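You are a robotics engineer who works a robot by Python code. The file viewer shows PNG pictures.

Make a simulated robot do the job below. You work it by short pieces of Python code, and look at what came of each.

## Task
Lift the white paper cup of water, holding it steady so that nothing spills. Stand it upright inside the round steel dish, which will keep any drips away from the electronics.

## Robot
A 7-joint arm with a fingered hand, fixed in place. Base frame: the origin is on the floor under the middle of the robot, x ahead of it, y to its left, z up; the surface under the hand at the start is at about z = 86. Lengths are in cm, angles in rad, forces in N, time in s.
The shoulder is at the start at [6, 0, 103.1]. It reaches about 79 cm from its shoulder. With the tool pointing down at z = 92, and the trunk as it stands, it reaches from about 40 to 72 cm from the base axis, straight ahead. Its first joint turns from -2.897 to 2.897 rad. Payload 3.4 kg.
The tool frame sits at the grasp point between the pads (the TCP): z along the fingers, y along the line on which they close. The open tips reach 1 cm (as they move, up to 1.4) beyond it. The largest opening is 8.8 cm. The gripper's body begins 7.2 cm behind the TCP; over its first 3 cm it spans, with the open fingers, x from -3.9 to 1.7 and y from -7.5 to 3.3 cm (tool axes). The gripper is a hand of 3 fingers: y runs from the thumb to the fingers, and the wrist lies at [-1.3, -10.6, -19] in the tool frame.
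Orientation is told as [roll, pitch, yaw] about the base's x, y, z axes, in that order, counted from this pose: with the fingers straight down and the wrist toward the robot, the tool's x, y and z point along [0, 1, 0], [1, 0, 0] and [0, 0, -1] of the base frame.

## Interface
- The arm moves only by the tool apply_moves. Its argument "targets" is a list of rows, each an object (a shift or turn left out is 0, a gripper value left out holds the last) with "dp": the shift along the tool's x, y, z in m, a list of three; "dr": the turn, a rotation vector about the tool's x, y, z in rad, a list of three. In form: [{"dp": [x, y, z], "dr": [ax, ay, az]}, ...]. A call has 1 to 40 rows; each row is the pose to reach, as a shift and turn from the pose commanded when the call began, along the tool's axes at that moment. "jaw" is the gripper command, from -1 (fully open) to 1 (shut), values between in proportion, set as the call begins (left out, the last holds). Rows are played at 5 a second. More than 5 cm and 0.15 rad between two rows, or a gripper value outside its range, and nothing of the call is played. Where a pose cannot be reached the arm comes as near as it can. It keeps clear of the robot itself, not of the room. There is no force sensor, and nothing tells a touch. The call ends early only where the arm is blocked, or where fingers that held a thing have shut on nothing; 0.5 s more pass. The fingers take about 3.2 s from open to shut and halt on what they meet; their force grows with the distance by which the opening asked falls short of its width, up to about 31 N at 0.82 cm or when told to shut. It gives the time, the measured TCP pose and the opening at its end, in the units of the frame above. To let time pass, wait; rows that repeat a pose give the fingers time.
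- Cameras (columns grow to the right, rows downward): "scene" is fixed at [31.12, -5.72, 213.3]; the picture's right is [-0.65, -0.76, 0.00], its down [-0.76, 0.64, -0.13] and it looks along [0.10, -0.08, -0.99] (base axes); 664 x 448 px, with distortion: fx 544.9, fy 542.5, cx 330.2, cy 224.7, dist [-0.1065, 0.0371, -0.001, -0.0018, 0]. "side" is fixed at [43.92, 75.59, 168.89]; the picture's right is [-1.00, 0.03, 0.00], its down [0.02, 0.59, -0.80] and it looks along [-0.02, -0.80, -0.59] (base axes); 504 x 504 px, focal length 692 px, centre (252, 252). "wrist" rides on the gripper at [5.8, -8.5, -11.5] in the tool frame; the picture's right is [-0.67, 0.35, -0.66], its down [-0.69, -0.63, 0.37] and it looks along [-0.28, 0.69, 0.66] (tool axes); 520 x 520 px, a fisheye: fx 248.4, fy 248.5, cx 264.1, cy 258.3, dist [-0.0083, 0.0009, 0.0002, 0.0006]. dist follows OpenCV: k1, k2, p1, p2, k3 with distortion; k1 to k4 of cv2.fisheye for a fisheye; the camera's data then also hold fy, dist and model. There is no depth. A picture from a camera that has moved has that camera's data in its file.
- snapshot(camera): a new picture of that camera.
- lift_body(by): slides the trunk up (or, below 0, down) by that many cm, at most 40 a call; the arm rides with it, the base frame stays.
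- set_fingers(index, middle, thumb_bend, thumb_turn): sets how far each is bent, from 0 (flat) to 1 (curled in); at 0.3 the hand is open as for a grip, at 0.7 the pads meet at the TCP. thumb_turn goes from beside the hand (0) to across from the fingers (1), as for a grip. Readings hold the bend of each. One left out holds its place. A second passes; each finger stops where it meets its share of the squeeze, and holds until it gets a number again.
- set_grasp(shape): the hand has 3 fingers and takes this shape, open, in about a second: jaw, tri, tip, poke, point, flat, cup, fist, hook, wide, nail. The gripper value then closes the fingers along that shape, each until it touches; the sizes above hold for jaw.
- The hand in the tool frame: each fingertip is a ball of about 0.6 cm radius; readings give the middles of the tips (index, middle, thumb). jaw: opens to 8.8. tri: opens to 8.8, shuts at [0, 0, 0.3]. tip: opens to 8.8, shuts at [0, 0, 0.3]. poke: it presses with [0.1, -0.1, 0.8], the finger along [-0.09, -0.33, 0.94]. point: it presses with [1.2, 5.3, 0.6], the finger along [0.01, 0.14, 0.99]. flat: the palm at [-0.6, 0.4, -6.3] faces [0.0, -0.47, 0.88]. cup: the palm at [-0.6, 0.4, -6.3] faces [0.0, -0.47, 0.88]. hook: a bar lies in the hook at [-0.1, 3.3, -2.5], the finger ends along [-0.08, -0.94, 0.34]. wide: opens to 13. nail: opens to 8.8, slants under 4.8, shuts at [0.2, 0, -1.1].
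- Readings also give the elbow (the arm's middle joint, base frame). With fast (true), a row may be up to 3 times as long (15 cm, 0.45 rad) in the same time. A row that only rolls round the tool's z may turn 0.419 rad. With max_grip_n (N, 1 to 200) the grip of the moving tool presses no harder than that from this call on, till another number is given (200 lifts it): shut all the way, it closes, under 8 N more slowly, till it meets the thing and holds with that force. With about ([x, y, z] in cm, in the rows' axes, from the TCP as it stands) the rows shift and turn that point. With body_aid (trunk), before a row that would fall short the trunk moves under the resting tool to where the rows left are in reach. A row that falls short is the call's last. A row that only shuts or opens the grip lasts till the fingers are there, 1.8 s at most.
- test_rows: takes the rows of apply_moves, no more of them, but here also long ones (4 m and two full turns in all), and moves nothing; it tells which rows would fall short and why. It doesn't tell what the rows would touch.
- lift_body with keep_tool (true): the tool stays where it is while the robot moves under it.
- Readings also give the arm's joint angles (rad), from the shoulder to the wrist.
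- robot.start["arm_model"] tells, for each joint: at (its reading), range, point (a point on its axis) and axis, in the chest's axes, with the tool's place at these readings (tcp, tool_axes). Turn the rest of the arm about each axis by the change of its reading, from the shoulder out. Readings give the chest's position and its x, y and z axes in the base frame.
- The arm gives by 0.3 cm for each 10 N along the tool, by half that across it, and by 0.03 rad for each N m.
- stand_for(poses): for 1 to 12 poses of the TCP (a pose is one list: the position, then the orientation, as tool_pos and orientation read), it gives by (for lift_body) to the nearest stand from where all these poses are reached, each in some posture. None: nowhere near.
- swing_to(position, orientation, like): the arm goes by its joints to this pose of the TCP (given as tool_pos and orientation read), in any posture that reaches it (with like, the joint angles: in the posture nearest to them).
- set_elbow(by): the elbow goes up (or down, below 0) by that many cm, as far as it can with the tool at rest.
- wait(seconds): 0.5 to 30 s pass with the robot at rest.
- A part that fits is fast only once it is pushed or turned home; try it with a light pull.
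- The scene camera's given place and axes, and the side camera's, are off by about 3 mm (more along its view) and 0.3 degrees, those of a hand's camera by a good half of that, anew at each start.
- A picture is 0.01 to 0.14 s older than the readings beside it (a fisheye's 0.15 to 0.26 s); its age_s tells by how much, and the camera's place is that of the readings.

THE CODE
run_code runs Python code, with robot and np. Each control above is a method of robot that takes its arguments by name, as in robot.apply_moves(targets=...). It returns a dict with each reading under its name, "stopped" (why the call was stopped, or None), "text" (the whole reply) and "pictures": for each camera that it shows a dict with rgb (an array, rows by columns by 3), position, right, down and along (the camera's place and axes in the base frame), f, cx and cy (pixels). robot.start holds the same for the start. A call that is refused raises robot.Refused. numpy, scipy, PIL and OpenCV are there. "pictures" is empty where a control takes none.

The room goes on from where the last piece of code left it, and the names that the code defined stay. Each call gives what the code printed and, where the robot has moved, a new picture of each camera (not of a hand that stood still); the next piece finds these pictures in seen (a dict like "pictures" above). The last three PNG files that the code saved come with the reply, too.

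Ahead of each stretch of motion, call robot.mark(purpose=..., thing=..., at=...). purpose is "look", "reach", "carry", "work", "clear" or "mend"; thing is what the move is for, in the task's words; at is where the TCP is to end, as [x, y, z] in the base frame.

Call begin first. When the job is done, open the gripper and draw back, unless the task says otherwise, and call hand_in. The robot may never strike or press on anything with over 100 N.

Request:
begin()

```text
The code runs in /workdir/runs/start0.
t: 0.0
tool_pos: [36.03, -29.38, 116.74]
orientation: [0.0, 0.001, 0.001]
grip_width: 8.77
shape: jaw
bend: [0.3, 0.3, 0.3, 0.97]
fingertips: [[0.5, 4.84, 0.21], [-0.92, 4.99, 0.4], [-0.02, -5.07, 0.05]]
joint angles: [1.07, 0.096, 0.075, 1.356, 0.538, 1.339, -1.028]
elbow: [9.21, -5.17, 128.87]
trunk travel left (down, up): [-50.4, 8.6]
chest position: [-0.15, -0.04, 102.98]
chest axes: [[1.0, 0.0002, 0.0006], [-0.0002, 1.0, -0.0001], [-0.0006, 0.0001, 1.0]]
at 0 s; pictures: scene, wrist, side
```

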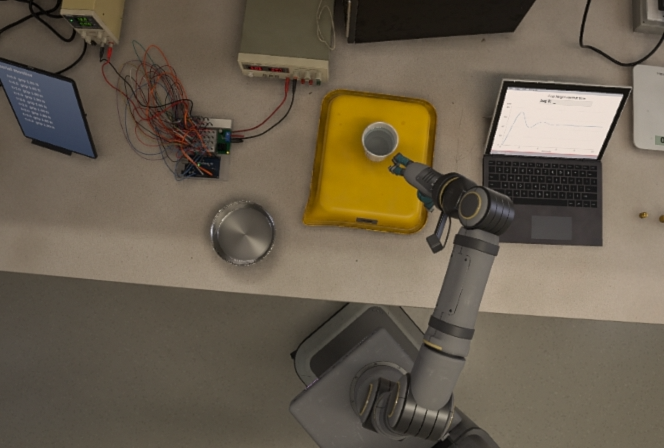

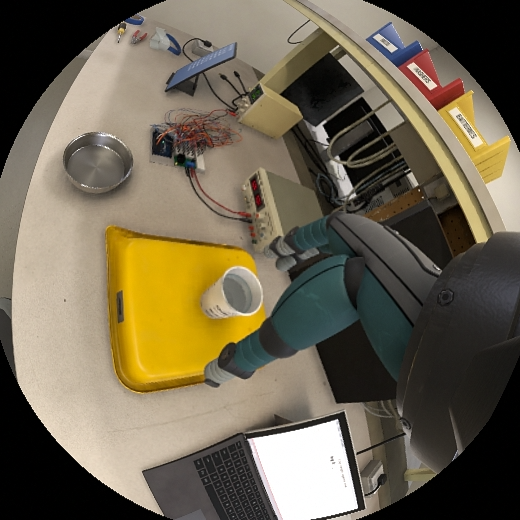

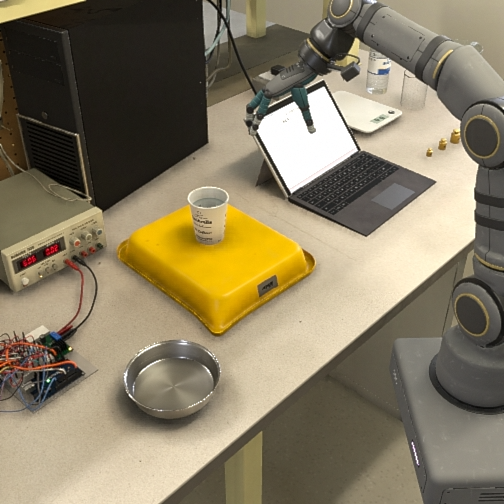

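```python
import cv2, json
from PIL import Image
S=robot.start
print({k:v for k,v in S.items() if k not in('pictures',)})
for c,p in S['pictures'].items():
    print(c,{k:v for k,v in p.items() if k!='rgb'})
def crop(p,box,sc,name):
    im=Image.fromarray(np.asarray(p['rgb']).astype(np.uint8)).crop(box)
    im=im.resize((im.width*sc,im.height*sc),Image.BICUBIC); im.save(name)
P=S['pictures']
crop(P['scene'],(340,105,420,185),10,'a.png')
crop(P['side'],(170,175,250,255),10,'b.png')
crop(P['wrist'],(190,250,270,330),10,'c.png')
```

```text
{'stopped': None, 'text': 't: 0.0\ntool_pos: [36.03, -29.38, 116.74]\norientation: [0.0, 0.001, 0.001]\ngrip_width: 8.77\nshape: jaw\nbend: [0.3, 0.3, 0.3, 0.97]\nfingertips: [[0.5, 4.84, 0.21], [-0.92, 4.99, 0.4], [-0.02, -5.07, 0.05]]\njoint angles: [1.07, 0.096, 0.075, 1.356, 0.538, 1.339, -1.028]\nelbow: [9.21, -5.17, 128.87]\ntrunk travel left (down, up): [-50.4, 8.6]\nchest position: [-0.15, -0.04, 102.98]\nchest axes: [[1.0, 0.0002, 0.0006], [-0.0002, 1.0, -0.0001], [-0.0006, 0.0001, 1.0]]', 't': 0.0, 'tool_pos': [36.03, -29.38, 116.74], 'orientation': [0.0, 0.001, 0.001], 'grip_width': 8.77, 'shape': 'jaw', 'bend': [0.3, 0.3, 0.3, 0.97], 'fingertips': [[0.5, 4.84, 0.21], [-0.92, 4.99, 0.4], [-0.02, -5.07, 0.05]], 'joint angles': [1.07, 0.096, 0.075, 1.356, 0.538, 1.339, -1.028], 'elbow': [9.21, -5.17, 128.87], 'trunk travel left (down, up)': [-50.4, 8.6], 'chest position': [-0.15, -0.04, 102.98], 'chest axes': [[1.0, 0.0002, 0.0006], [-0.0002, 1.0, -0.0001], [-0.0006, 0.0001, 1.0]], 'arm_model': {'at': [1.06954, 0.09547, 0.07522, 1.3556, 0.53826, 1.33937, -1.0273], 'range': [[-2.86234, 2.86234], [-1.46608, 2.05949], [-2.56563, 2.56563], [0.03491, 2.56563], [-2.86234, 2.86234], [-2.00713, 2.00713], [-3.00197, 3.00197]], 'point':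 [[6.05, -0.01, -15.32], [6.06, -0.01, 0.03], [6.42, -0.66, 7.81], [9.13, -5.04, 25.62], [14.26, -12.99, 30.21], [25.67, -30.59, 32.73], [29.88, -30.59, 27.14]], 'axis': [[-0.0006, 0.0001, -1.0], [0.8769, 0.4806, -0.0005], [0.0464, -0.0837, 0.9954], [0.8385, 0.5448, 0.0067], [0.5402, -0.833, 0.1193], [0.6838, 0.5172, 0.5148], [0.6014, 0.0002, -0.799]], 'slides': [False, False, False, False, False, False, False], 'tcp': [36.25, -29.32, 13.74], 'tool_axes': [[-0.0001, 1.0, 0.0001], [1.0, 0.0001, -0.0006], [-0.0006, 0.0001, -1.0]]}}
scene {'position': array([ 31.12,  -5.72, 213.3 ]), 'right': array([-0.6469, -0.7626,  0.    ]), 'down': array([-0.7565,  0.6418, -0.1258]), 'along': array([ 0.096 , -0.0814, -0.9921]), 'f': 544.9, 'cx': 330.2, 'cy': 224.7, 'fy': 542.5, 'dist': array([-0.1065,  0.0371, -0.001 , -0.0018,  0.    ]), 'model': 'radial', 'age_s': 0.114}
wrist {'position': array([ 27.55, -23.58, 128.32]), 'right': array([ 0.3477, -0.6695,  0.6564]), 'down': array([-0.63  , -0.6853, -0.3652]), 'along': array([ 0.6944, -0.2866, -0.6601]), 'f': 248.4, 'cx': 264.1, 'cy': 258.3, 'fy': 248.5, 'dist': array([-0.0083,  0.0009,  0.0002,  0.0006]), 'model': 'fisheye', 'age_s': 0.195}
side {'position': array([ 43.92,  75.59, 168.89]), 'right': array([-0.9997,  0.0258,  0.    ]), 'down': array([ 0.0154,  0.5941, -0.8042]), 'along': array([-0.0208, -0.804 , -0.5943]), 'f': 692.4, 'cx': 252.0, 'cy': 252.0, 'age_s': 0.111}
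at 0 s; pictures: a.png, b.png, c.png
```

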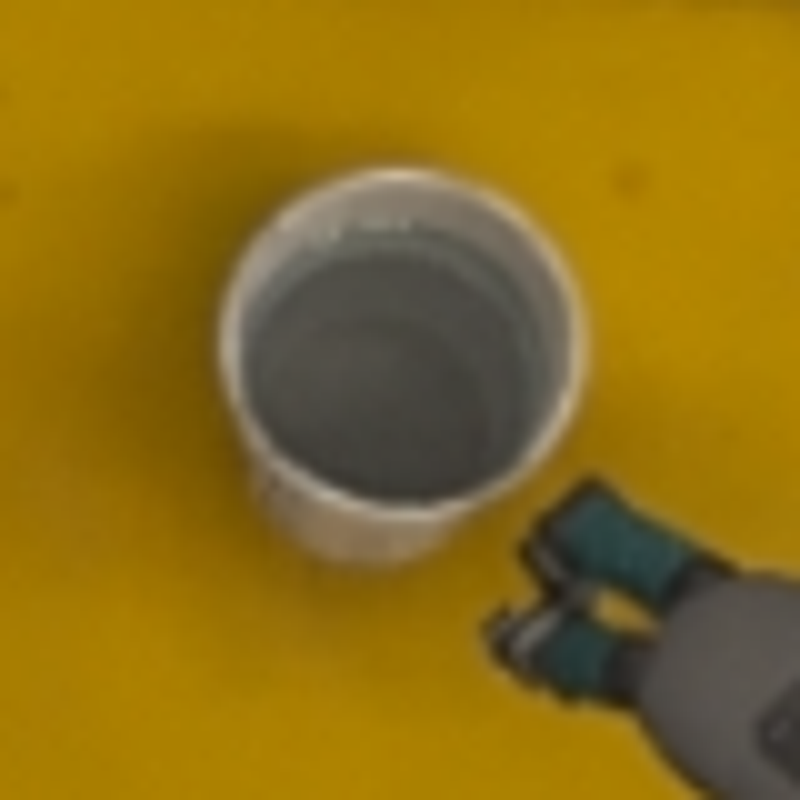

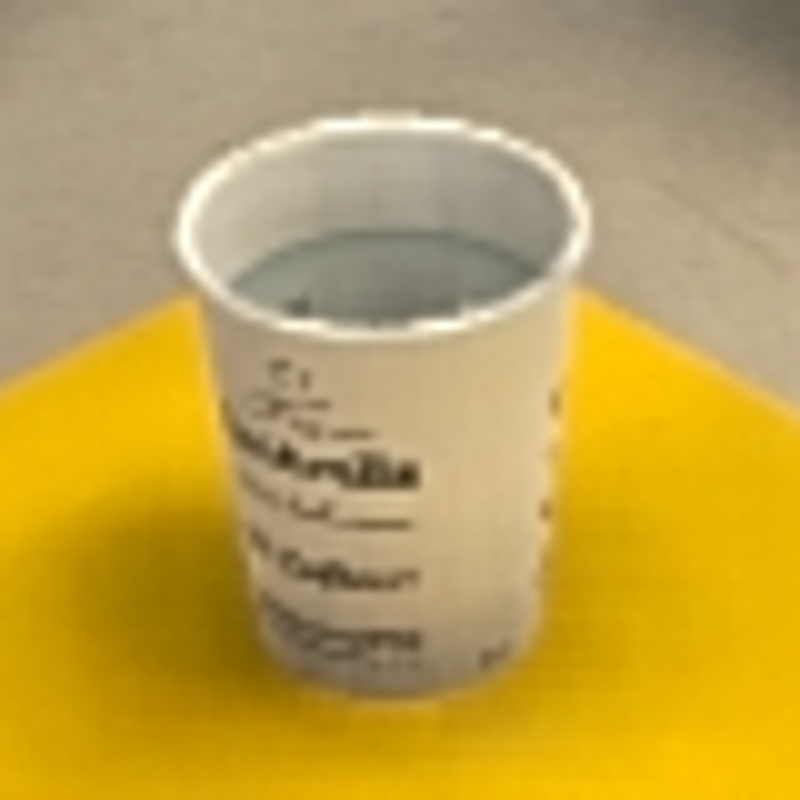

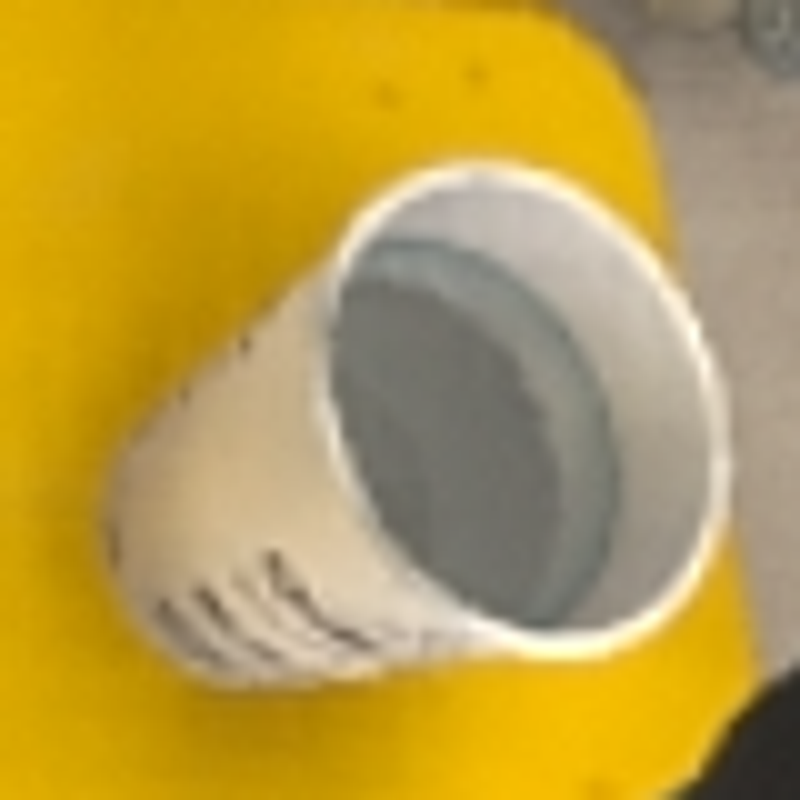

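```python
def camR(p): return np.array([p['right'],p['down'],p['along']],float)
def proj(p,X):
    X=np.atleast_2d(np.array(X,float)); c=(X-p['position'])@camR(p).T
    m=p.get('model'); fy=p.get('fy',p['f'])
    if m=='fisheye':
        r=np.hypot(c[:,0],c[:,1]); th=np.arctan2(r,c[:,2]); k=p['dist']
        td=th*(1+k[0]*th**2+k[1]*th**4+k[2]*th**6+k[3]*th**8)
        x=c[:,0]/r*td; y=c[:,1]/r*td
    else:
        x=c[:,0]/c[:,2]; y=c[:,1]/c[:,2]
        if m=='radial':
            k1,k2,p1,p2,k3=p['dist']; r2=x*x+y*y; f=1+k1*r2+k2*r2**2+k3*r2**3
            x,y=x*f+2*p1*x*y+p2*(r2+2*x*x), y*f+p1*(r2+2*y*y)+2*p2*x*y
    return np.c_[p['f']*x+p['cx'],fy*y+p['cy']]
def ray(p,uv):
    K=np.array([[p['f'],0,p['cx']],[0,p.get('fy',p['f']),p['cy']],[0,0,1.]])
    a=np.array(uv,float).reshape(-1,1,2); m=p.get('model')
    if m=='fisheye': n=cv2.fisheye.undistortPoints(a,K,np.array(p['dist'],float))
    else: n=cv2.undistortPoints(a,K,np.array(p['dist'],float) if m else None)
    n=np.c_[n.reshape(-1,2),np.ones(len(a))]@camR(p)
    return n/np.linalg.norm(n,axis=1)[:,None]
def onz(p,uv,z):
    d=ray(p,uv); return p['position']+d*((z-p['position'][2])/d[:,2])[:,None]
def tri(obs):
    A=np.zeros((3,3));b=np.zeros(3)
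    for p,uv in obs:
        d=ray(p,uv)[0]; M=np.eye(3)-np.outer(d,d); A+=M; b+=M@p['position']
    X=np.linalg.solve(A,b)
    return X,[np.round(proj(p,X)[0]-uv,2) for p,uv in obs]
crop(P['scene'],(200,190,290,280),10,'a.png')
crop(P['side'],(115,325,230,430),8,'b.png')
crop(P['wrist'],(55,120,145,210),10,'c.png')
```

```text
at 0 s; pictures: a.png, b.png, c.png
```

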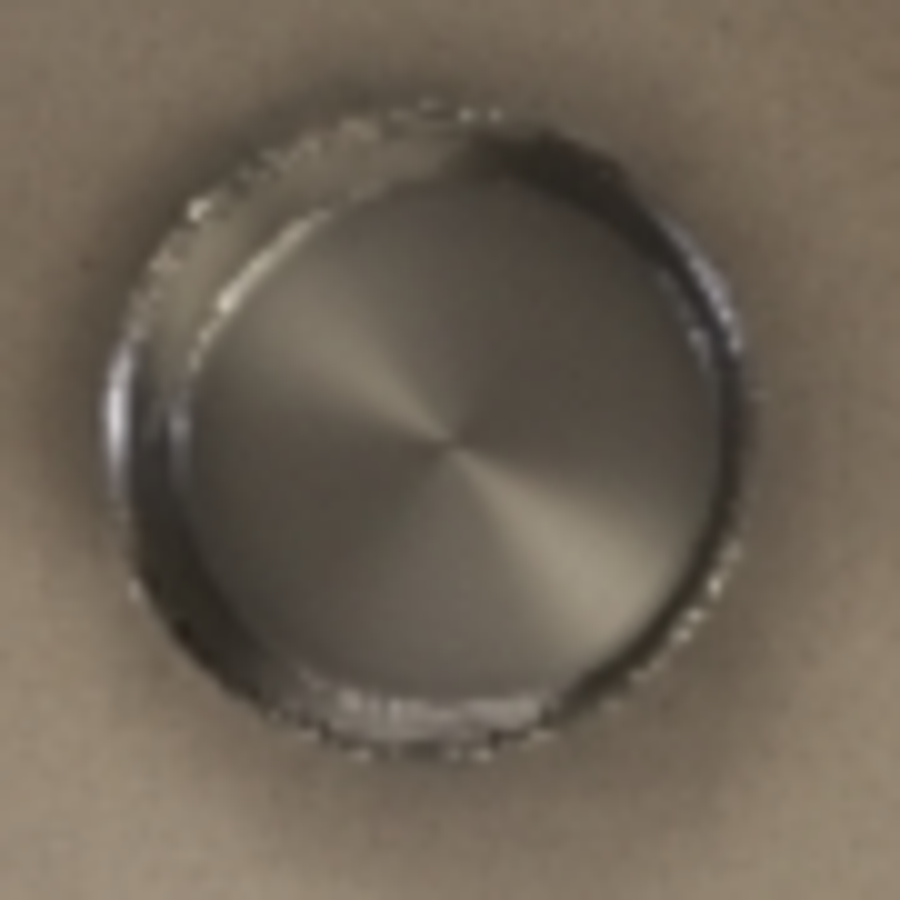

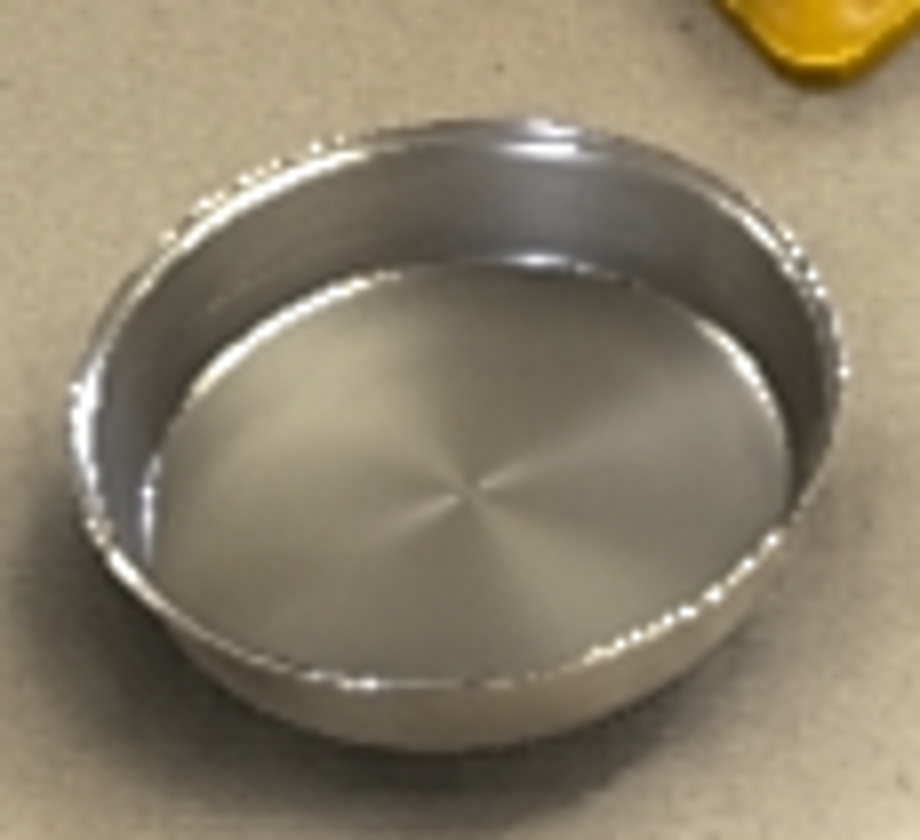

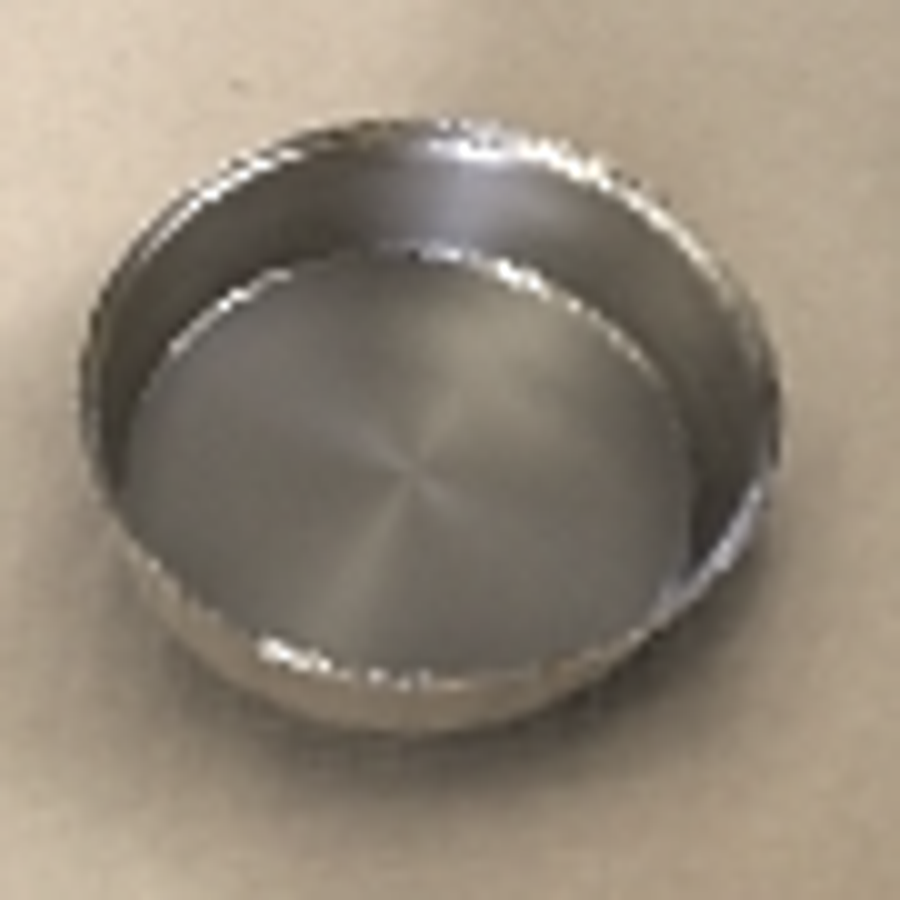

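```python
from scipy.optimize import least_squares
def cp(o,sc,pts): return np.array(o)+np.array(pts,float)/sc
dc=[(P['scene'],cp((200,190),10,(452,447))),(P['side'],cp((115,325),8,(470,491))),(P['wrist'],cp((55,120),10,(417,473)))]
print('dish floor',tri(dc), tri(dc[:2]),tri(dc[1:]))
def circ(c,r,n=720):
    a=np.linspace(0,2*np.pi,n); return np.c_[c[0]+r*np.cos(a),c[1]+r*np.sin(a),np.full(n,c[2])]
def fitc(obs,x0,fix=None):
    def f(x):
        out=[]
        for p,uv in obs:
            q=onz(p,uv,x[2]); out+=list(np.hypot(q[:,0]-x[0],q[:,1]-x[1])-x[3])
        return out
    r=least_squares(f,x0); return np.round(r.x,2),np.round(np.std(r.fun),3)
rim=[(P['scene'],cp((340,105),10,[(400,173),(228,340),(580,345),(405,513),(283,225),(525,222),(527,465),(280,465)])),
(P['side'],cp((170,175),10,[(385,122),(185,232),(585,225),(385,330),(250,152),(520,150),(250,308),(520,303)])),
(P['wrist'],cp((190,250),10,[(480,168),(722,460),(570,650),(322,370),(370,218),(640,255),(685,590),(395,545)]))]
print('cup rim',fitc(rim,[50,-25,100,3.5]),fitc(rim[:2],[50,-25,100,3.5]),fitc(rim[1:],[50,-25,100,3.5]))
drim=[(P['scene'],cp((200,190),10,[(430,103),(106,420),(752,420),(430,760),(195,205),(700,620),(135,590),(680,225)])),
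(P['side'],cp((115,325),8,[(510,118),(72,410),(845,370),(400,688),(240,180),(790,245),(715,600),(125,575)])),
(P['wrist'],cp((55,120),10,[(430,118),(80,400),(783,420),(420,688),(200,185),(600,170),(725,560),(160,575)]))]
print('dish rim',fitc(drim,[55,0,89,7]))
crop(P['side'],(105,170,330,345),4,'a.png')
crop(P['scene'],(290,75,450,245),6,'b.png')
crop(P['wrist'],(95,210,285,400),5,'c.png')
```

```text
dish floor (array([54.41533362,  0.28514806, 87.13013811]), [array([ 0.79, -1.04]), array([-0.8 ,  0.23]), array([-1.37, -0.44])]) (array([54.26382113,  0.56176096, 87.49287599]), [array([0.04, 0.04]), array([-0.11, -0.06])]) (array([5.44486410e+01, 6.51310997e-02, 8.70692623e+01]), [array([-0.89, -0.54]), array([-0.71,  0.36])])
cup rim (array([ 49.29, -35.4 ,  99.78,   3.76]), np.float64(0.098)) (array([ 49.26, -35.29,  99.82,   3.75]), np.float64(0.057)) (array([ 49.33, -35.51,  99.71,   3.75]), np.float64(0.091))
dish rim (array([54.45,  0.32, 90.01,  7.47]), np.float64(0.195))
at 0 s; pictures: a.png, b.png, c.png
```

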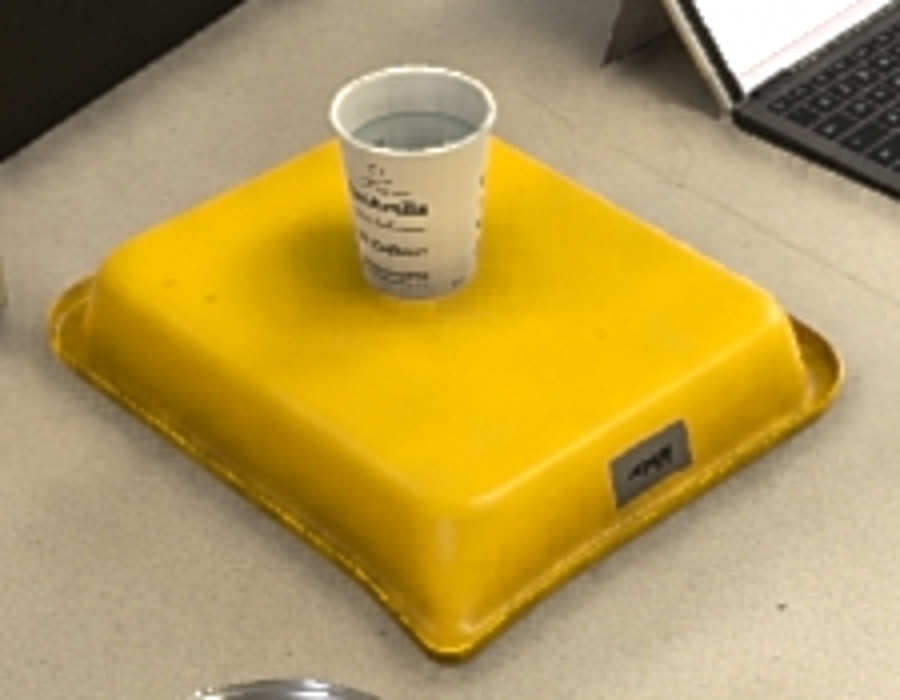

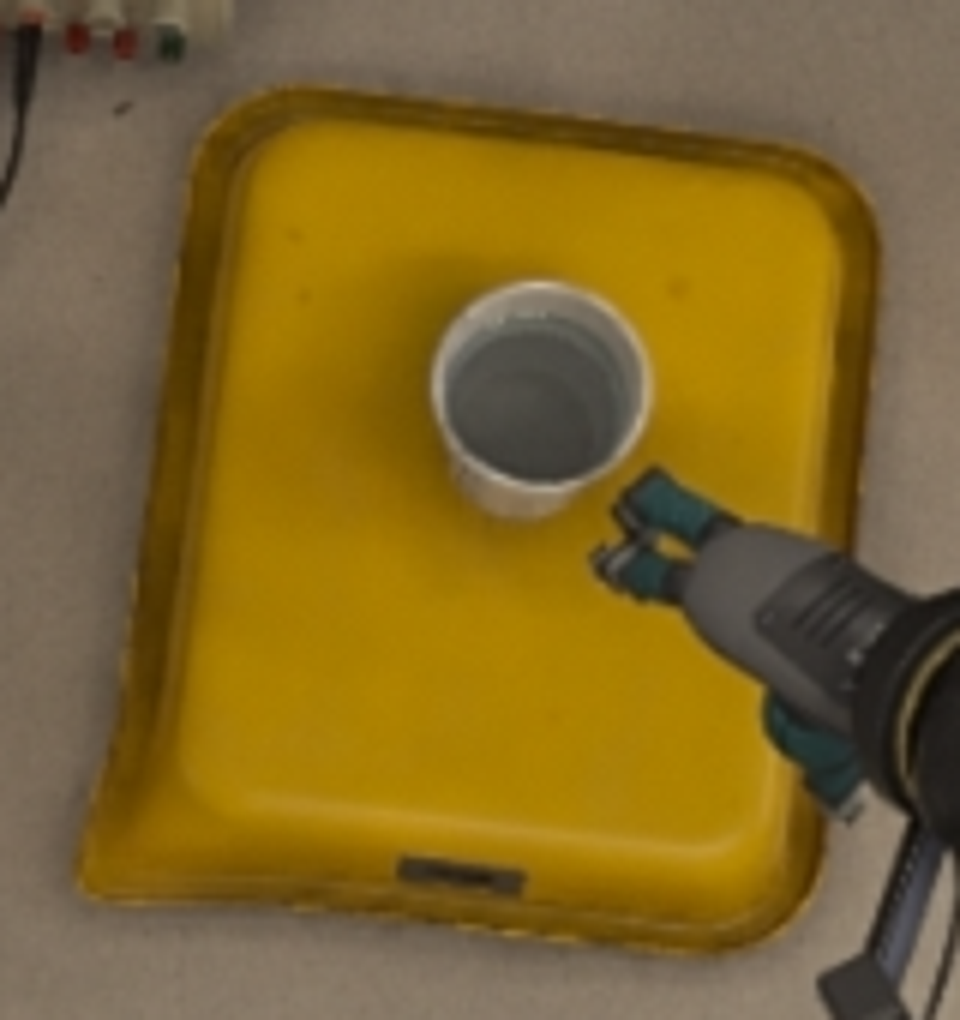

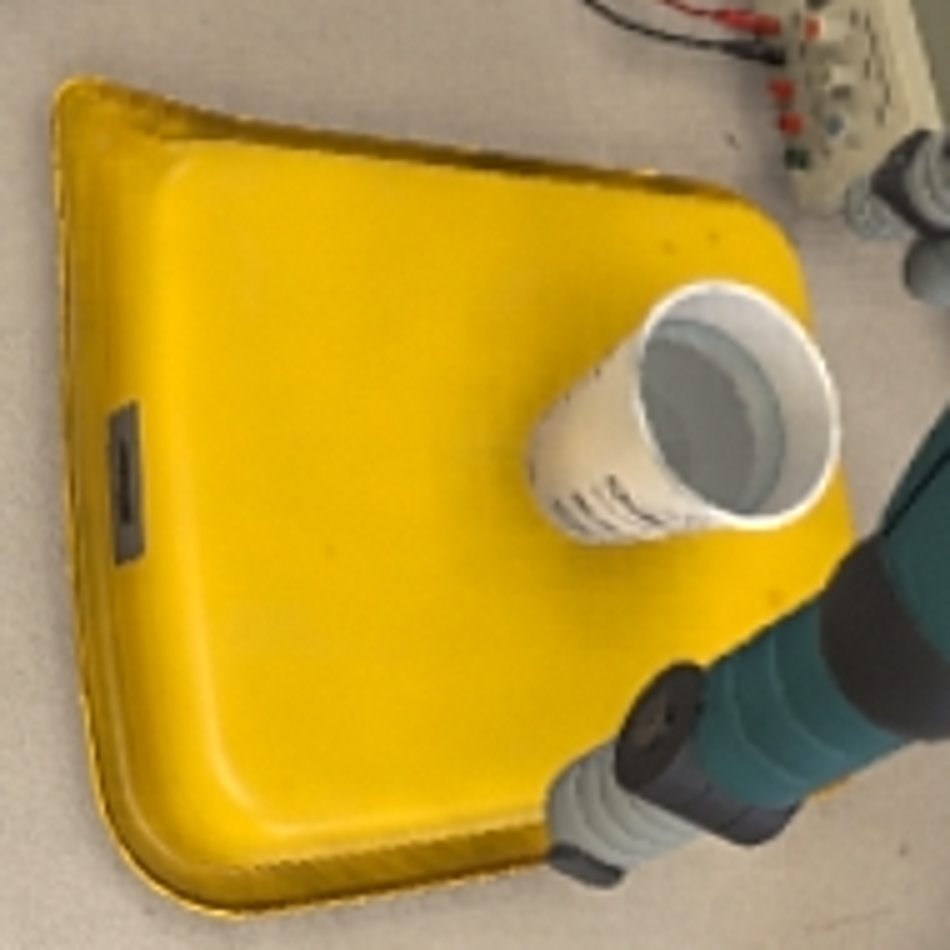

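```python
from scipy.spatial.transform import Rotation as Rot
sd=lambda p:cp((105,170),4,p); sc_=lambda p:cp((290,75),6,p); wr=lambda p:cp((95,210),5,p)
F={'t1':dict(side=sd((168,284)),scene=sc_((294,233)),wrist=wr((713,237))),
't2':dict(side=sd((210,298)),scene=sc_((305,296)),wrist=wr((668,247))),
't3':dict(scene=sc_((678,288)),wrist=wr((776,596))),
't4':dict(side=sd((601,333)),scene=sc_((555,717)),wrist=wr((329,550))),
'tab1':dict(scene=sc_((122,108)),wrist=wr((733,141))),
'tab2':dict(side=sd((782,606)),wrist=np.array([65.,300.])),
'dish':dict(scene=dc[0][1],side=dc[1][1],wrist=dc[2][1]),
'lab1':dict(side=sd((609,461)),scene=sc_((400,856)),wrist=wr((137,400))),
'lab2':dict(side=sd((685,418)),scene=sc_((526,871)),wrist=wr((145,556))),
}
for k,o in F.items(): print(k,tri([(P[c],uv) for c,uv in o.items()]))
foot=[(P['scene'],cp((340,105),10,[(360,568),(300,550),(420,553)])),
(P['side'],cp((170,175),10,[(400,702),(300,680),(500,675),(268,650),(535,640)])),
(P['wrist'],cp((190,250),10,[(103,520),(125,600),(170,660),(220,688),(112,465)]))]
print('foot',fitc(foot,[49.3,-35.4,91,2.6]))
names=list(F); cams=['scene','side','wrist']
def mk(x):
    Q={}
    for i,c in enumerate(cams):
        p=dict(P[c]); d=x[6*i:6*i+6]; R=Rot.from_rotvec(d[3:]).as_matrix()
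        p['position']=P[c]['position']+d[:3]
        for k in('right','down','along'): p[k]=R@P[c][k]
        Q[c]=p
    return Q
def res(x):
    Q=mk(x); out=[]
    for i,c in enumerate(cams):
        s=.55 if c=='wrist' else 1
        out+=list(x[6*i:6*i+3]/(.25*s))+list(x[6*i+3:6*i+6]/(.004*s))
    for j,n in enumerate(names):
        for c,uv in F[n].items(): out+=list((proj(Q[c],x[18+3*j:21+3*j])[0]-uv)/.35)
    k=18+3*len(names)
    for obs,cc in((rim,x[k:k+4]),(foot,np.r_[x[k:k+2],x[k+4:k+6]]),(drim,np.r_[x[18+3*6:20+3*6],x[k+6:k+8]])):
        for c,(p,uv) in zip(cams,obs):
            q=onz(Q[c],uv,cc[2]); out+=list((np.hypot(q[:,0]-cc[0],q[:,1]-cc[1])-cc[3])/.1)
    return np.array(out)
x0=np.r_[np.zeros(18),np.concatenate([tri([(P[c],uv) for c,uv in F[n].items()])[0] for n in names]),49.3,-35.4,99.8,3.75,91,2.6,90,7.5]
r=least_squares(res,x0); x=r.x; Q=mk(x)
np.set_printoptions(suppress=True,precision=3)
sdv=np.sqrt(np.diag(np.linalg.inv(r.jac.T@r.jac)))
print(x[:18].reshape(3,6),np.std(r.fun))
for j,n in enumerate(names): print(n,x[18+3*j:21+3*j],sdv[18+3*j:21+3*j])
print(x[-8:],sdv[-8:])
crop(P['side'],(230,0,504,250),4,'a.png')
crop(P['scene'],(330,0,664,300),3,'b.png')
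crop(P['wrist'],(0,0,520,520),2,'c.png')
```

```text
t1 (array([ 61.58325706, -34.43771184,  90.65064395]), [array([-0.44, -0.19]), array([ 0.54, -0.01]), array([-0.46, -0.27])])
t2 (array([ 59.3844013 , -33.0744885 ,  90.74571415]), [array([-0.23, -0.16]), array([ 0.39, -0.16]), array([-0.47, -0.24])])
t3 (array([ 50.21989232, -44.29128291,  91.05647648]), [array([ 0.35, -0.12]), array([-0.23, -0.39])])
t4 (array([ 40.56307745, -29.48083296,  90.89901401]), [array([0.16, 0.05]), array([ 0.27, -0.3 ]), array([-0.3 , -0.43])])
tab1 (array([ 71.47790391, -33.81707458,  85.81932011]), [array([ 0.69, -0.6 ]), array([-0.68, -0.55])])
tab2 (array([ 33.03103179, -15.63435992,  85.98428156]), [array([-0.41, -0.12]), array([-0.35,  0.27])])
dish (array([54.41533362,  0.28514806, 87.13013811]), [array([ 0.79, -1.04]), array([-0.8 ,  0.23]), array([-1.37, -0.44])])
lab1 (array([ 40.45145334, -21.77337622,  89.36508748]), [array([0.02, 0.14]), array([ 0.54, -0.64]), array([-0.85, -0.61])])
lab2 (array([ 36.84398022, -25.08961656,  89.16779173]), [array([-0.12,  0.08]), array([ 0.61, -0.43]), array([-0.76, -0.66])])
foot (array([ 49.32, -35.42,  90.68,   2.72]), np.float64(0.127))
[[ 0.111 -0.088 -0.373 -0.002  0.    -0.001]
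 [ 0.118  0.244  0.115 -0.001 -0.001 -0.001]
 [-0.069 -0.047  0.078  0.001 -0.     0.001]] 0.6204656956107046
t1 [ 61.625 -34.565  90.654] [0.188 0.187 0.244]
t2 [ 59.433 -33.202  90.743] [0.183 0.183 0.241]
t3 [ 50.322 -44.523  90.81 ] [0.204 0.225 0.338]
t4 [ 40.587 -29.608  90.854] [0.158 0.168 0.24 ]
tab1 [ 71.404 -33.913  85.933] [0.247 0.2   0.331]
tab2 [ 33.033 -15.614  85.997] [0.155 0.157 0.229]
dish [54.466  0.207 87.127] [0.161 0.153 0.217]
lab1 [ 40.481 -21.912  89.32 ] [0.156 0.158 0.229]
lab2 [ 36.859 -25.235  89.109] [0.155 0.161 0.238]
[ 49.333 -35.537  99.791   3.764  90.644   2.696  90.03    7.477] [0.163 0.17  0.209 0.023 0.241 0.06  0.204 0.027]
at 0 s; pictures: a.png, b.png, c.png
```

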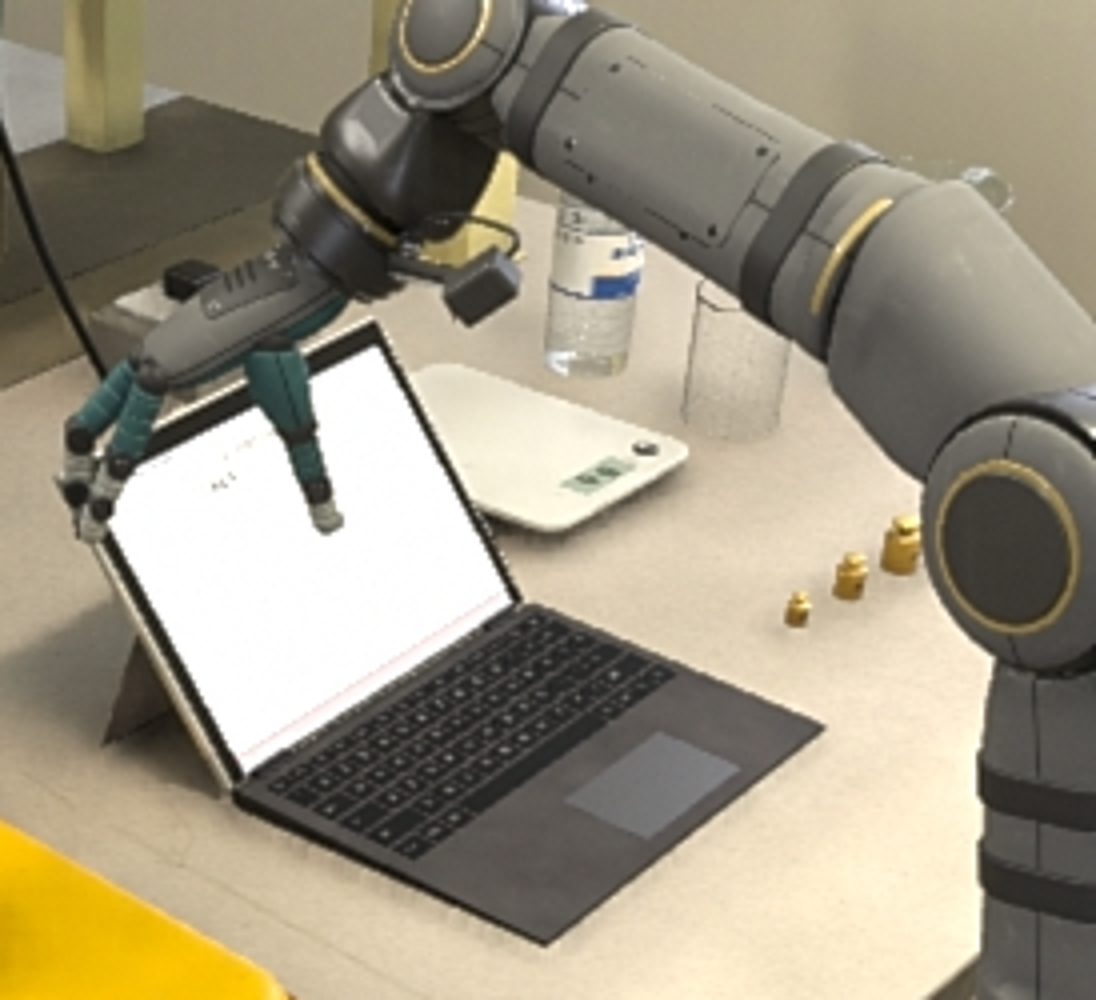

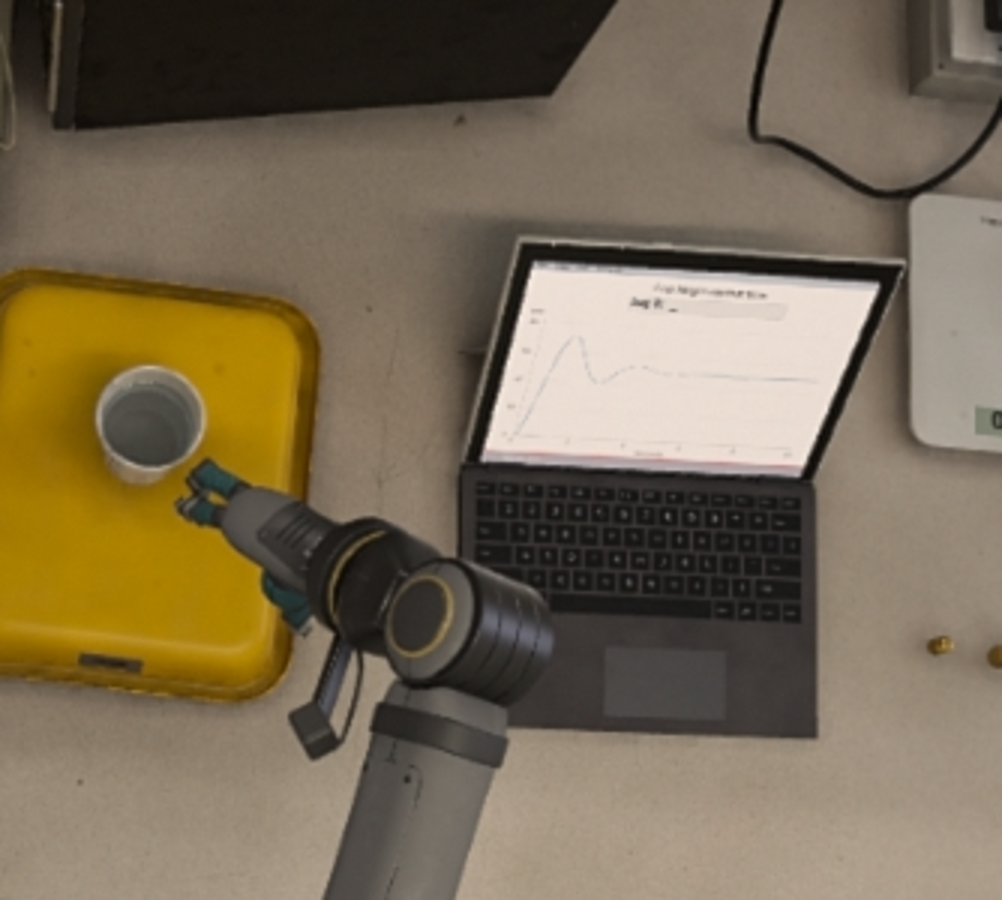

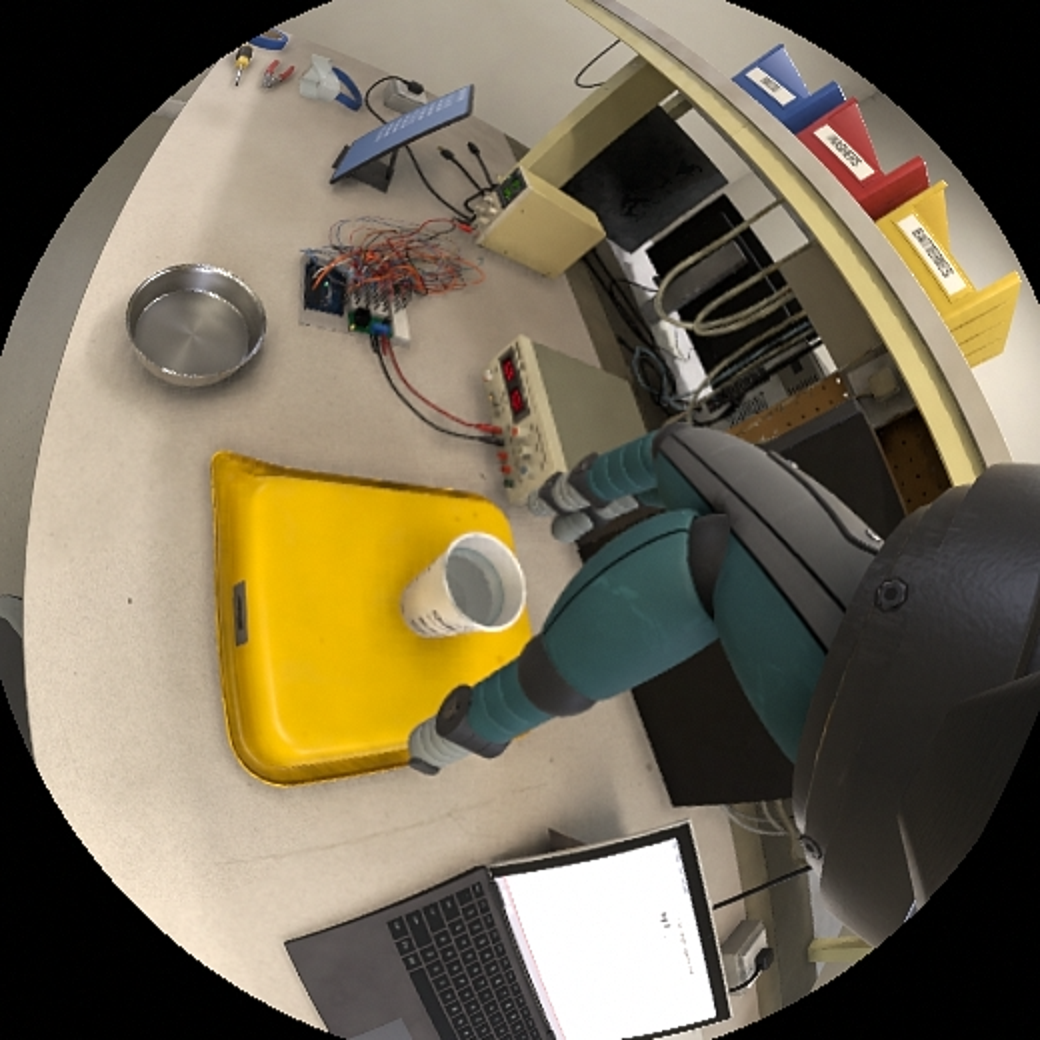

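```python
dfl=[(Q['scene'],cp((200,190),10,[(178,430),(228,300),(310,222),(700,340),(720,440),(430,705),(530,700),(490,178)])),
(Q['side'],cp((115,325),8,[(148,495),(205,380),(330,293),(540,261),(720,335),(780,415)])),
(Q['wrist'],cp((55,120),10,[(180,342),(235,298),(440,253),(520,277),(630,348),(690,500)]))]
print('inner floor edge',fitc(dfl,[54.4,0.2,87,6]))
dout=[(Q['side'],cp((115,325),8,[(450,752),(300,725),(600,718),(700,655),(215,672)])),
(Q['wrist'],cp((55,120),10,[(420,735),(290,715),(540,705),(200,658)]))]
print('outer bottom',fitc(dout,[54.4,0.2,86,6]))
# table marks near dish
print(tri([(Q['side'],cp((115,325),8,(500,68))),(Q['wrist'],np.array([73.,206.]))]))
# neighbours
print('laptop TL',tri([(Q['scene'],cp((330,0),3,(518,238))),(Q['wrist'],np.array([690,822])/2)]))
print('laptop TR',tri([(Q['scene'],cp((330,0),3,(905,261))),(Q['side'],cp((230,0),4,(375,318)))]))
print('laptop kb corner',tri([(Q['scene'],cp((330,0),3,(817,738))),(Q['side'],cp((230,0),4,(826,727)))]))
print('table edge',onz(Q['scene'],[(0,271),(200,289),(400,305),(660,323)],86))
AM=S['arm_model']
def fk(q,chest=np.array(S['chest position']),ax=np.array(S['chest axes'])):
    R=np.eye(3);t=np.zeros(3);pts=[]
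    for i in range(7):
        p=np.array(AM['point'][i]);a=np.array(AM['axis'][i]);a=a/np.linalg.norm(a)
        pts.append(R@p+t)
        Ri=Rot.from_rotvec(a*(q[i]-AM['at'][i])).as_matrix()
        t=R@(p-Ri@p)+t;R=R@Ri
    return ax.T@(R@np.array(AM['tcp'])+t)+chest, ax.T@R@np.array(AM['tool_axes']).T, np.array(pts)@ax+chest
R0=np.array([[0,1,0],[1,0,0],[0,0,-1.]]).T
def ori2R(o): return Rot.from_euler('xyz',o).as_matrix()@R0
def R2ori(R): return Rot.from_matrix(R@R0.T).as_euler('xyz')
def sideR(az,tilt):
    az,tilt=np.radians([az,tilt]); z=np.array([np.cos(az)*np.cos(tilt),np.sin(az)*np.cos(tilt),-np.sin(tilt)]); y=np.array([np.sin(az),-np.cos(az),0]); return np.c_[np.cross(y,z),y,z]
def ik(p,R,q0):
    lo,hi=np.array(AM['range']).T
    def f(q):
        a,b,_=fk(q); return np.r_[a-p,20*Rot.from_matrix(b@R.T).as_rotvec(),.1*(q-q0)]
    r=least_squares(f,np.clip(q0,lo+1e-3,hi-1e-3),bounds=(lo,hi)); return r.x,np.linalg.norm(r.fun[:6])
def rows(p0,Ra,poses): return [dict(dp=(Ra.T@(p-p0)/100).tolist(),dr=Rot.from_matrix(Ra.T@R).as_rotvec().tolist()) for p,R in poses]
def mj(u): u=np.clip(u,0,1); return u**3*(10-15*u+6*u*u)
def slerp(Ra,Rb,s): return Ra@Rot.from_rotvec(s*Rot.from_matrix(Ra.T@Rb).as_rotvec()).as_matrix()
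def bez(C,s):
    C=np.array(C,float)
    while len(C)>1: C=C[:-1]*(1-s)+C[1:]*s
    return C[0]
cup=np.array([49.33,-35.53]); Rg=sideR(20,32); G=np.r_[cup,97.3]
pre=G-9*Rg[:,2]
p0=np.array(S['tool_pos']);Ra=ori2R(S['orientation'])
print(pre,R2ori(Rg),np.linalg.norm(Rot.from_matrix(Ra.T@Rg).as_rotvec()))
N=22
path=[(bez([p0,p0+[0,-3,-4],pre-4*Rg[:,2],pre],mj((i+1)/N)),slerp(Ra,Rg,.5-.5*np.cos(np.pi*(i+1)/N))) for i in range(N)]
q=np.array(S['joint angles'])
D=np.array([54.45,0.2,93.6])
extra=[(G,Rg),(G+[0,0,5],Rg)]+[(G+[0,0,5]+(D-G)*[s,s,0],Rg) for s in(.25,.5,.75,1)]+[(D,Rg),(D-10*Rg[:,2],Rg)]
for p,R in path+extra:
    q,e=ik(p,R,q); pts=fk(q)[2]; print(p.round(1),q.round(2),round(e,2),'elb',pts[3].round(0),'wr',pts[5].round(0))
print(robot.test_rows(targets=rows(p0,Ra,path+extra))['text'])
```

```text
inner floor edge (array([54.46,  0.17, 87.23,  6.27]), np.float64(0.053))
outer bottom (array([54.47,  0.16, 86.6 ,  6.11]), np.float64(0.036))
(array([49.204, -5.916, 90.281]), [array([29.58, 10.52]), array([ 23.48, -15.57])])
laptop TL (array([ 41.774, -64.223, 102.393]), [array([1. , 0.4]), array([-0.1 , -1.18])])
laptop TR (array([ 22.133, -85.914, 102.031]), [array([0.18, 0.26]), array([-0.28, -0.03])])
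laptop kb corner (array([ -2.843, -63.029,  86.053]), [array([-0.09, -0.14]), array([ 0.16, -0.03])])
table edge [[ 86.147  51.243  86.   ]
 [ 51.534  16.418  86.   ]
 [ 18.662 -16.631  86.   ]
 [-25.936 -61.333  86.   ]]
[ 42.158 -38.14  102.069] [ 1.012  0.    -1.222] 1.545320108310561
[ 36.  -29.4 116.7] [ 1.07  0.09  0.07  1.36  0.54  1.34 -1.03] 0.0 elb [  9.  -5. 129.] wr [ 25. -31. 136.]
[ 36.  -29.4 116.7] [ 1.08  0.09  0.07  1.37  0.55  1.33 -1.02] 0.0 elb [  9.  -5. 129.] wr [ 25. -31. 135.]
[ 36.  -29.6 116.5] [ 1.08  0.09  0.07  1.38  0.57  1.32 -1.  ] 0.0 elb [  9.  -5. 129.] wr [ 25. -31. 135.]
[ 36.  -29.8 116.2] [ 1.09  0.09  0.06  1.4   0.6   1.3  -0.98] 0.0 elb [  9.  -5. 129.] wr [ 24. -31. 135.]
[ 36.1 -30.2 115.7] [ 1.1   0.09  0.05  1.43  0.64  1.28 -0.96] 0.0 elb [  9.  -5. 129.] wr [ 24. -32. 134.]
[ 36.2 -30.7 115. ] [ 1.12  0.09  0.04  1.46  0.68  1.25 -0.94] 0.0 elb [  9.  -5. 129.] wr [ 23. -33. 132.]
[ 36.3 -31.4 114.1] [ 1.13  0.1   0.03  1.5   0.73  1.21 -0.92] 0.0 elb [  9.  -5. 129.] wr [ 23. -33. 131.]
[ 36.6 -32.3 112.9] [ 1.14  0.12  0.02  1.54  0.78  1.16 -0.9 ] 0.0 elb [  9.  -6. 128.] wr [ 22. -34. 129.]
[ 36.9 -33.2 111.6] [ 1.16  0.14  0.01  1.57  0.84  1.11 -0.89] 0.0 elb [  9.  -6. 128.] wr [ 22. -35. 127.]
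[ 37.4 -34.3 110.2] [ 1.17  0.17  0.01  1.61  0.91  1.06 -0.87] 0.0 elb [  9.  -7. 128.] wr [ 21. -36. 125.]
[ 37.9 -35.3 108.7] [ 1.18  0.2   0.01  1.64  0.99  1.   -0.86] 0.0 elb [  9.  -8. 128.] wr [ 21. -36. 123.]
[ 38.5 -36.3 107.3] [ 1.19  0.23  0.01  1.67  1.06  0.94 -0.85] 0.0 elb [  9.  -9. 128.] wr [ 21. -37. 121.]
[ 39.2 -37.1 105.9] [ 1.19  0.26  0.02  1.71  1.15  0.89 -0.85] 0.0 elb [ 10.  -9. 127.] wr [ 21. -37. 118.]
[ 39.8 -37.6 104.8] [ 1.19  0.28  0.03  1.74  1.23  0.84 -0.84] 0.0 elb [ 10. -10. 127.] wr [ 22. -37. 117.]
[ 40.4 -38.  103.9] [ 1.2   0.3   0.04  1.77  1.31  0.79 -0.84] 0.0 elb [ 10. -10. 127.] wr [ 22. -37. 115.]
[ 40.9 -38.2 103.2] [ 1.2   0.31  0.05  1.8   1.39  0.75 -0.84] 0.0 elb [ 10. -10. 127.] wr [ 22. -36. 114.]
[ 41.4 -38.3 102.7] [ 1.19  0.31  0.06  1.83  1.47  0.71 -0.85] 0.0 elb [ 10. -10. 127.] wr [ 22. -36. 113.]
[ 41.7 -38.2 102.4] [ 1.19  0.31  0.07  1.86  1.53  0.68 -0.85] 0.0 elb [ 10. -10. 127.] wr [ 22. -35. 112.]
[ 42.  -38.2 102.2] [ 1.19  0.31  0.08  1.88  1.59  0.66 -0.86] 0.0 elb [ 10. -10. 127.] wr [ 23. -35. 112.]
[ 42.1 -38.2 102.1] [ 1.19  0.3   0.08  1.9   1.63  0.65 -0.86] 0.0 elb [ 10. -10. 127.] wr [ 23. -34. 111.]
[ 42.1 -38.1 102.1] [ 1.19  0.3   0.09  1.91  1.65  0.64 -0.86] 0.0 elb [ 10. -10. 127.] wr [ 23. -34. 111.]
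[ 42.2 -38.1 102.1] [ 1.19  0.3   0.09  1.91  1.66  0.63 -0.86] 0.0 elb [ 10. -10. 127.] wr [ 23. -34. 111.]
[ 49.3 -35.5  97.3] [ 1.02  0.45  0.12  1.87  2.01  0.51 -1.15] 0.0 elb [ 14. -12. 125.] wr [ 30. -31. 106.]
[ 49.3 -35.5 102.3] [ 1.02  0.35  0.12  1.84  1.77  0.47 -0.86] 0.0 elb [ 13. -10. 126.] wr [ 30. -31. 111.]
[ 50.6 -26.6 102.3] [ 0.86  0.16  0.15  2.09  2.18  0.36 -1.17] 0.0 elb [ 11.  -5. 128.] wr [ 31. -22. 111.]
[ 51.9 -17.7 102.3] [ 0.7   0.02  0.24  2.26  2.86  0.28 -1.7 ] 0.0 elb [  9.  -2. 129.] wr [ 33. -13. 111.]
[ 53.2  -8.7 102.3] [ 1.7  -0.38  1.43  2.32  2.86  0.26 -1.28] 0.0 elb [ 10.   9. 127.] wr [ 34.  -5. 111.]
[ 54.4   0.2 102.3] [ 1.53 -0.65  1.49  2.27  2.86  0.11 -0.94] 0.0 elb [  9.  16. 124.] wr [ 35.   4. 111.]
[54.4  0.2 93.6] [ 1.73 -1.02  1.75  2.32  2.86  0.36 -0.58] 0.0 elb [ 13.  22. 116.] wr [ 35.   4. 103.]
[46.5 -2.7 98.9] [ 1.34 -0.76  1.29  2.57  2.61  0.26 -0.68] 1.2 elb [  5.  17. 123.] wr [ 28.   2. 109.]
would fall short: row 30 (row 30: joint 4 at its end (1 is at the shoulder); short by 1.9 cm and 0.0 rad; the last pose is in reach with the trunk moved by -5.0 cm; with body_aid the robot looks for a place from which the rows are in reach)
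fingertips at the last pose, as now bent (base frame): [[48.8, -7.1, 99.3], [48.2, -7.4, 98.0], [45.0, 2.1, 98.9]]
at 0 s; pictures: scene, wrist, side
```

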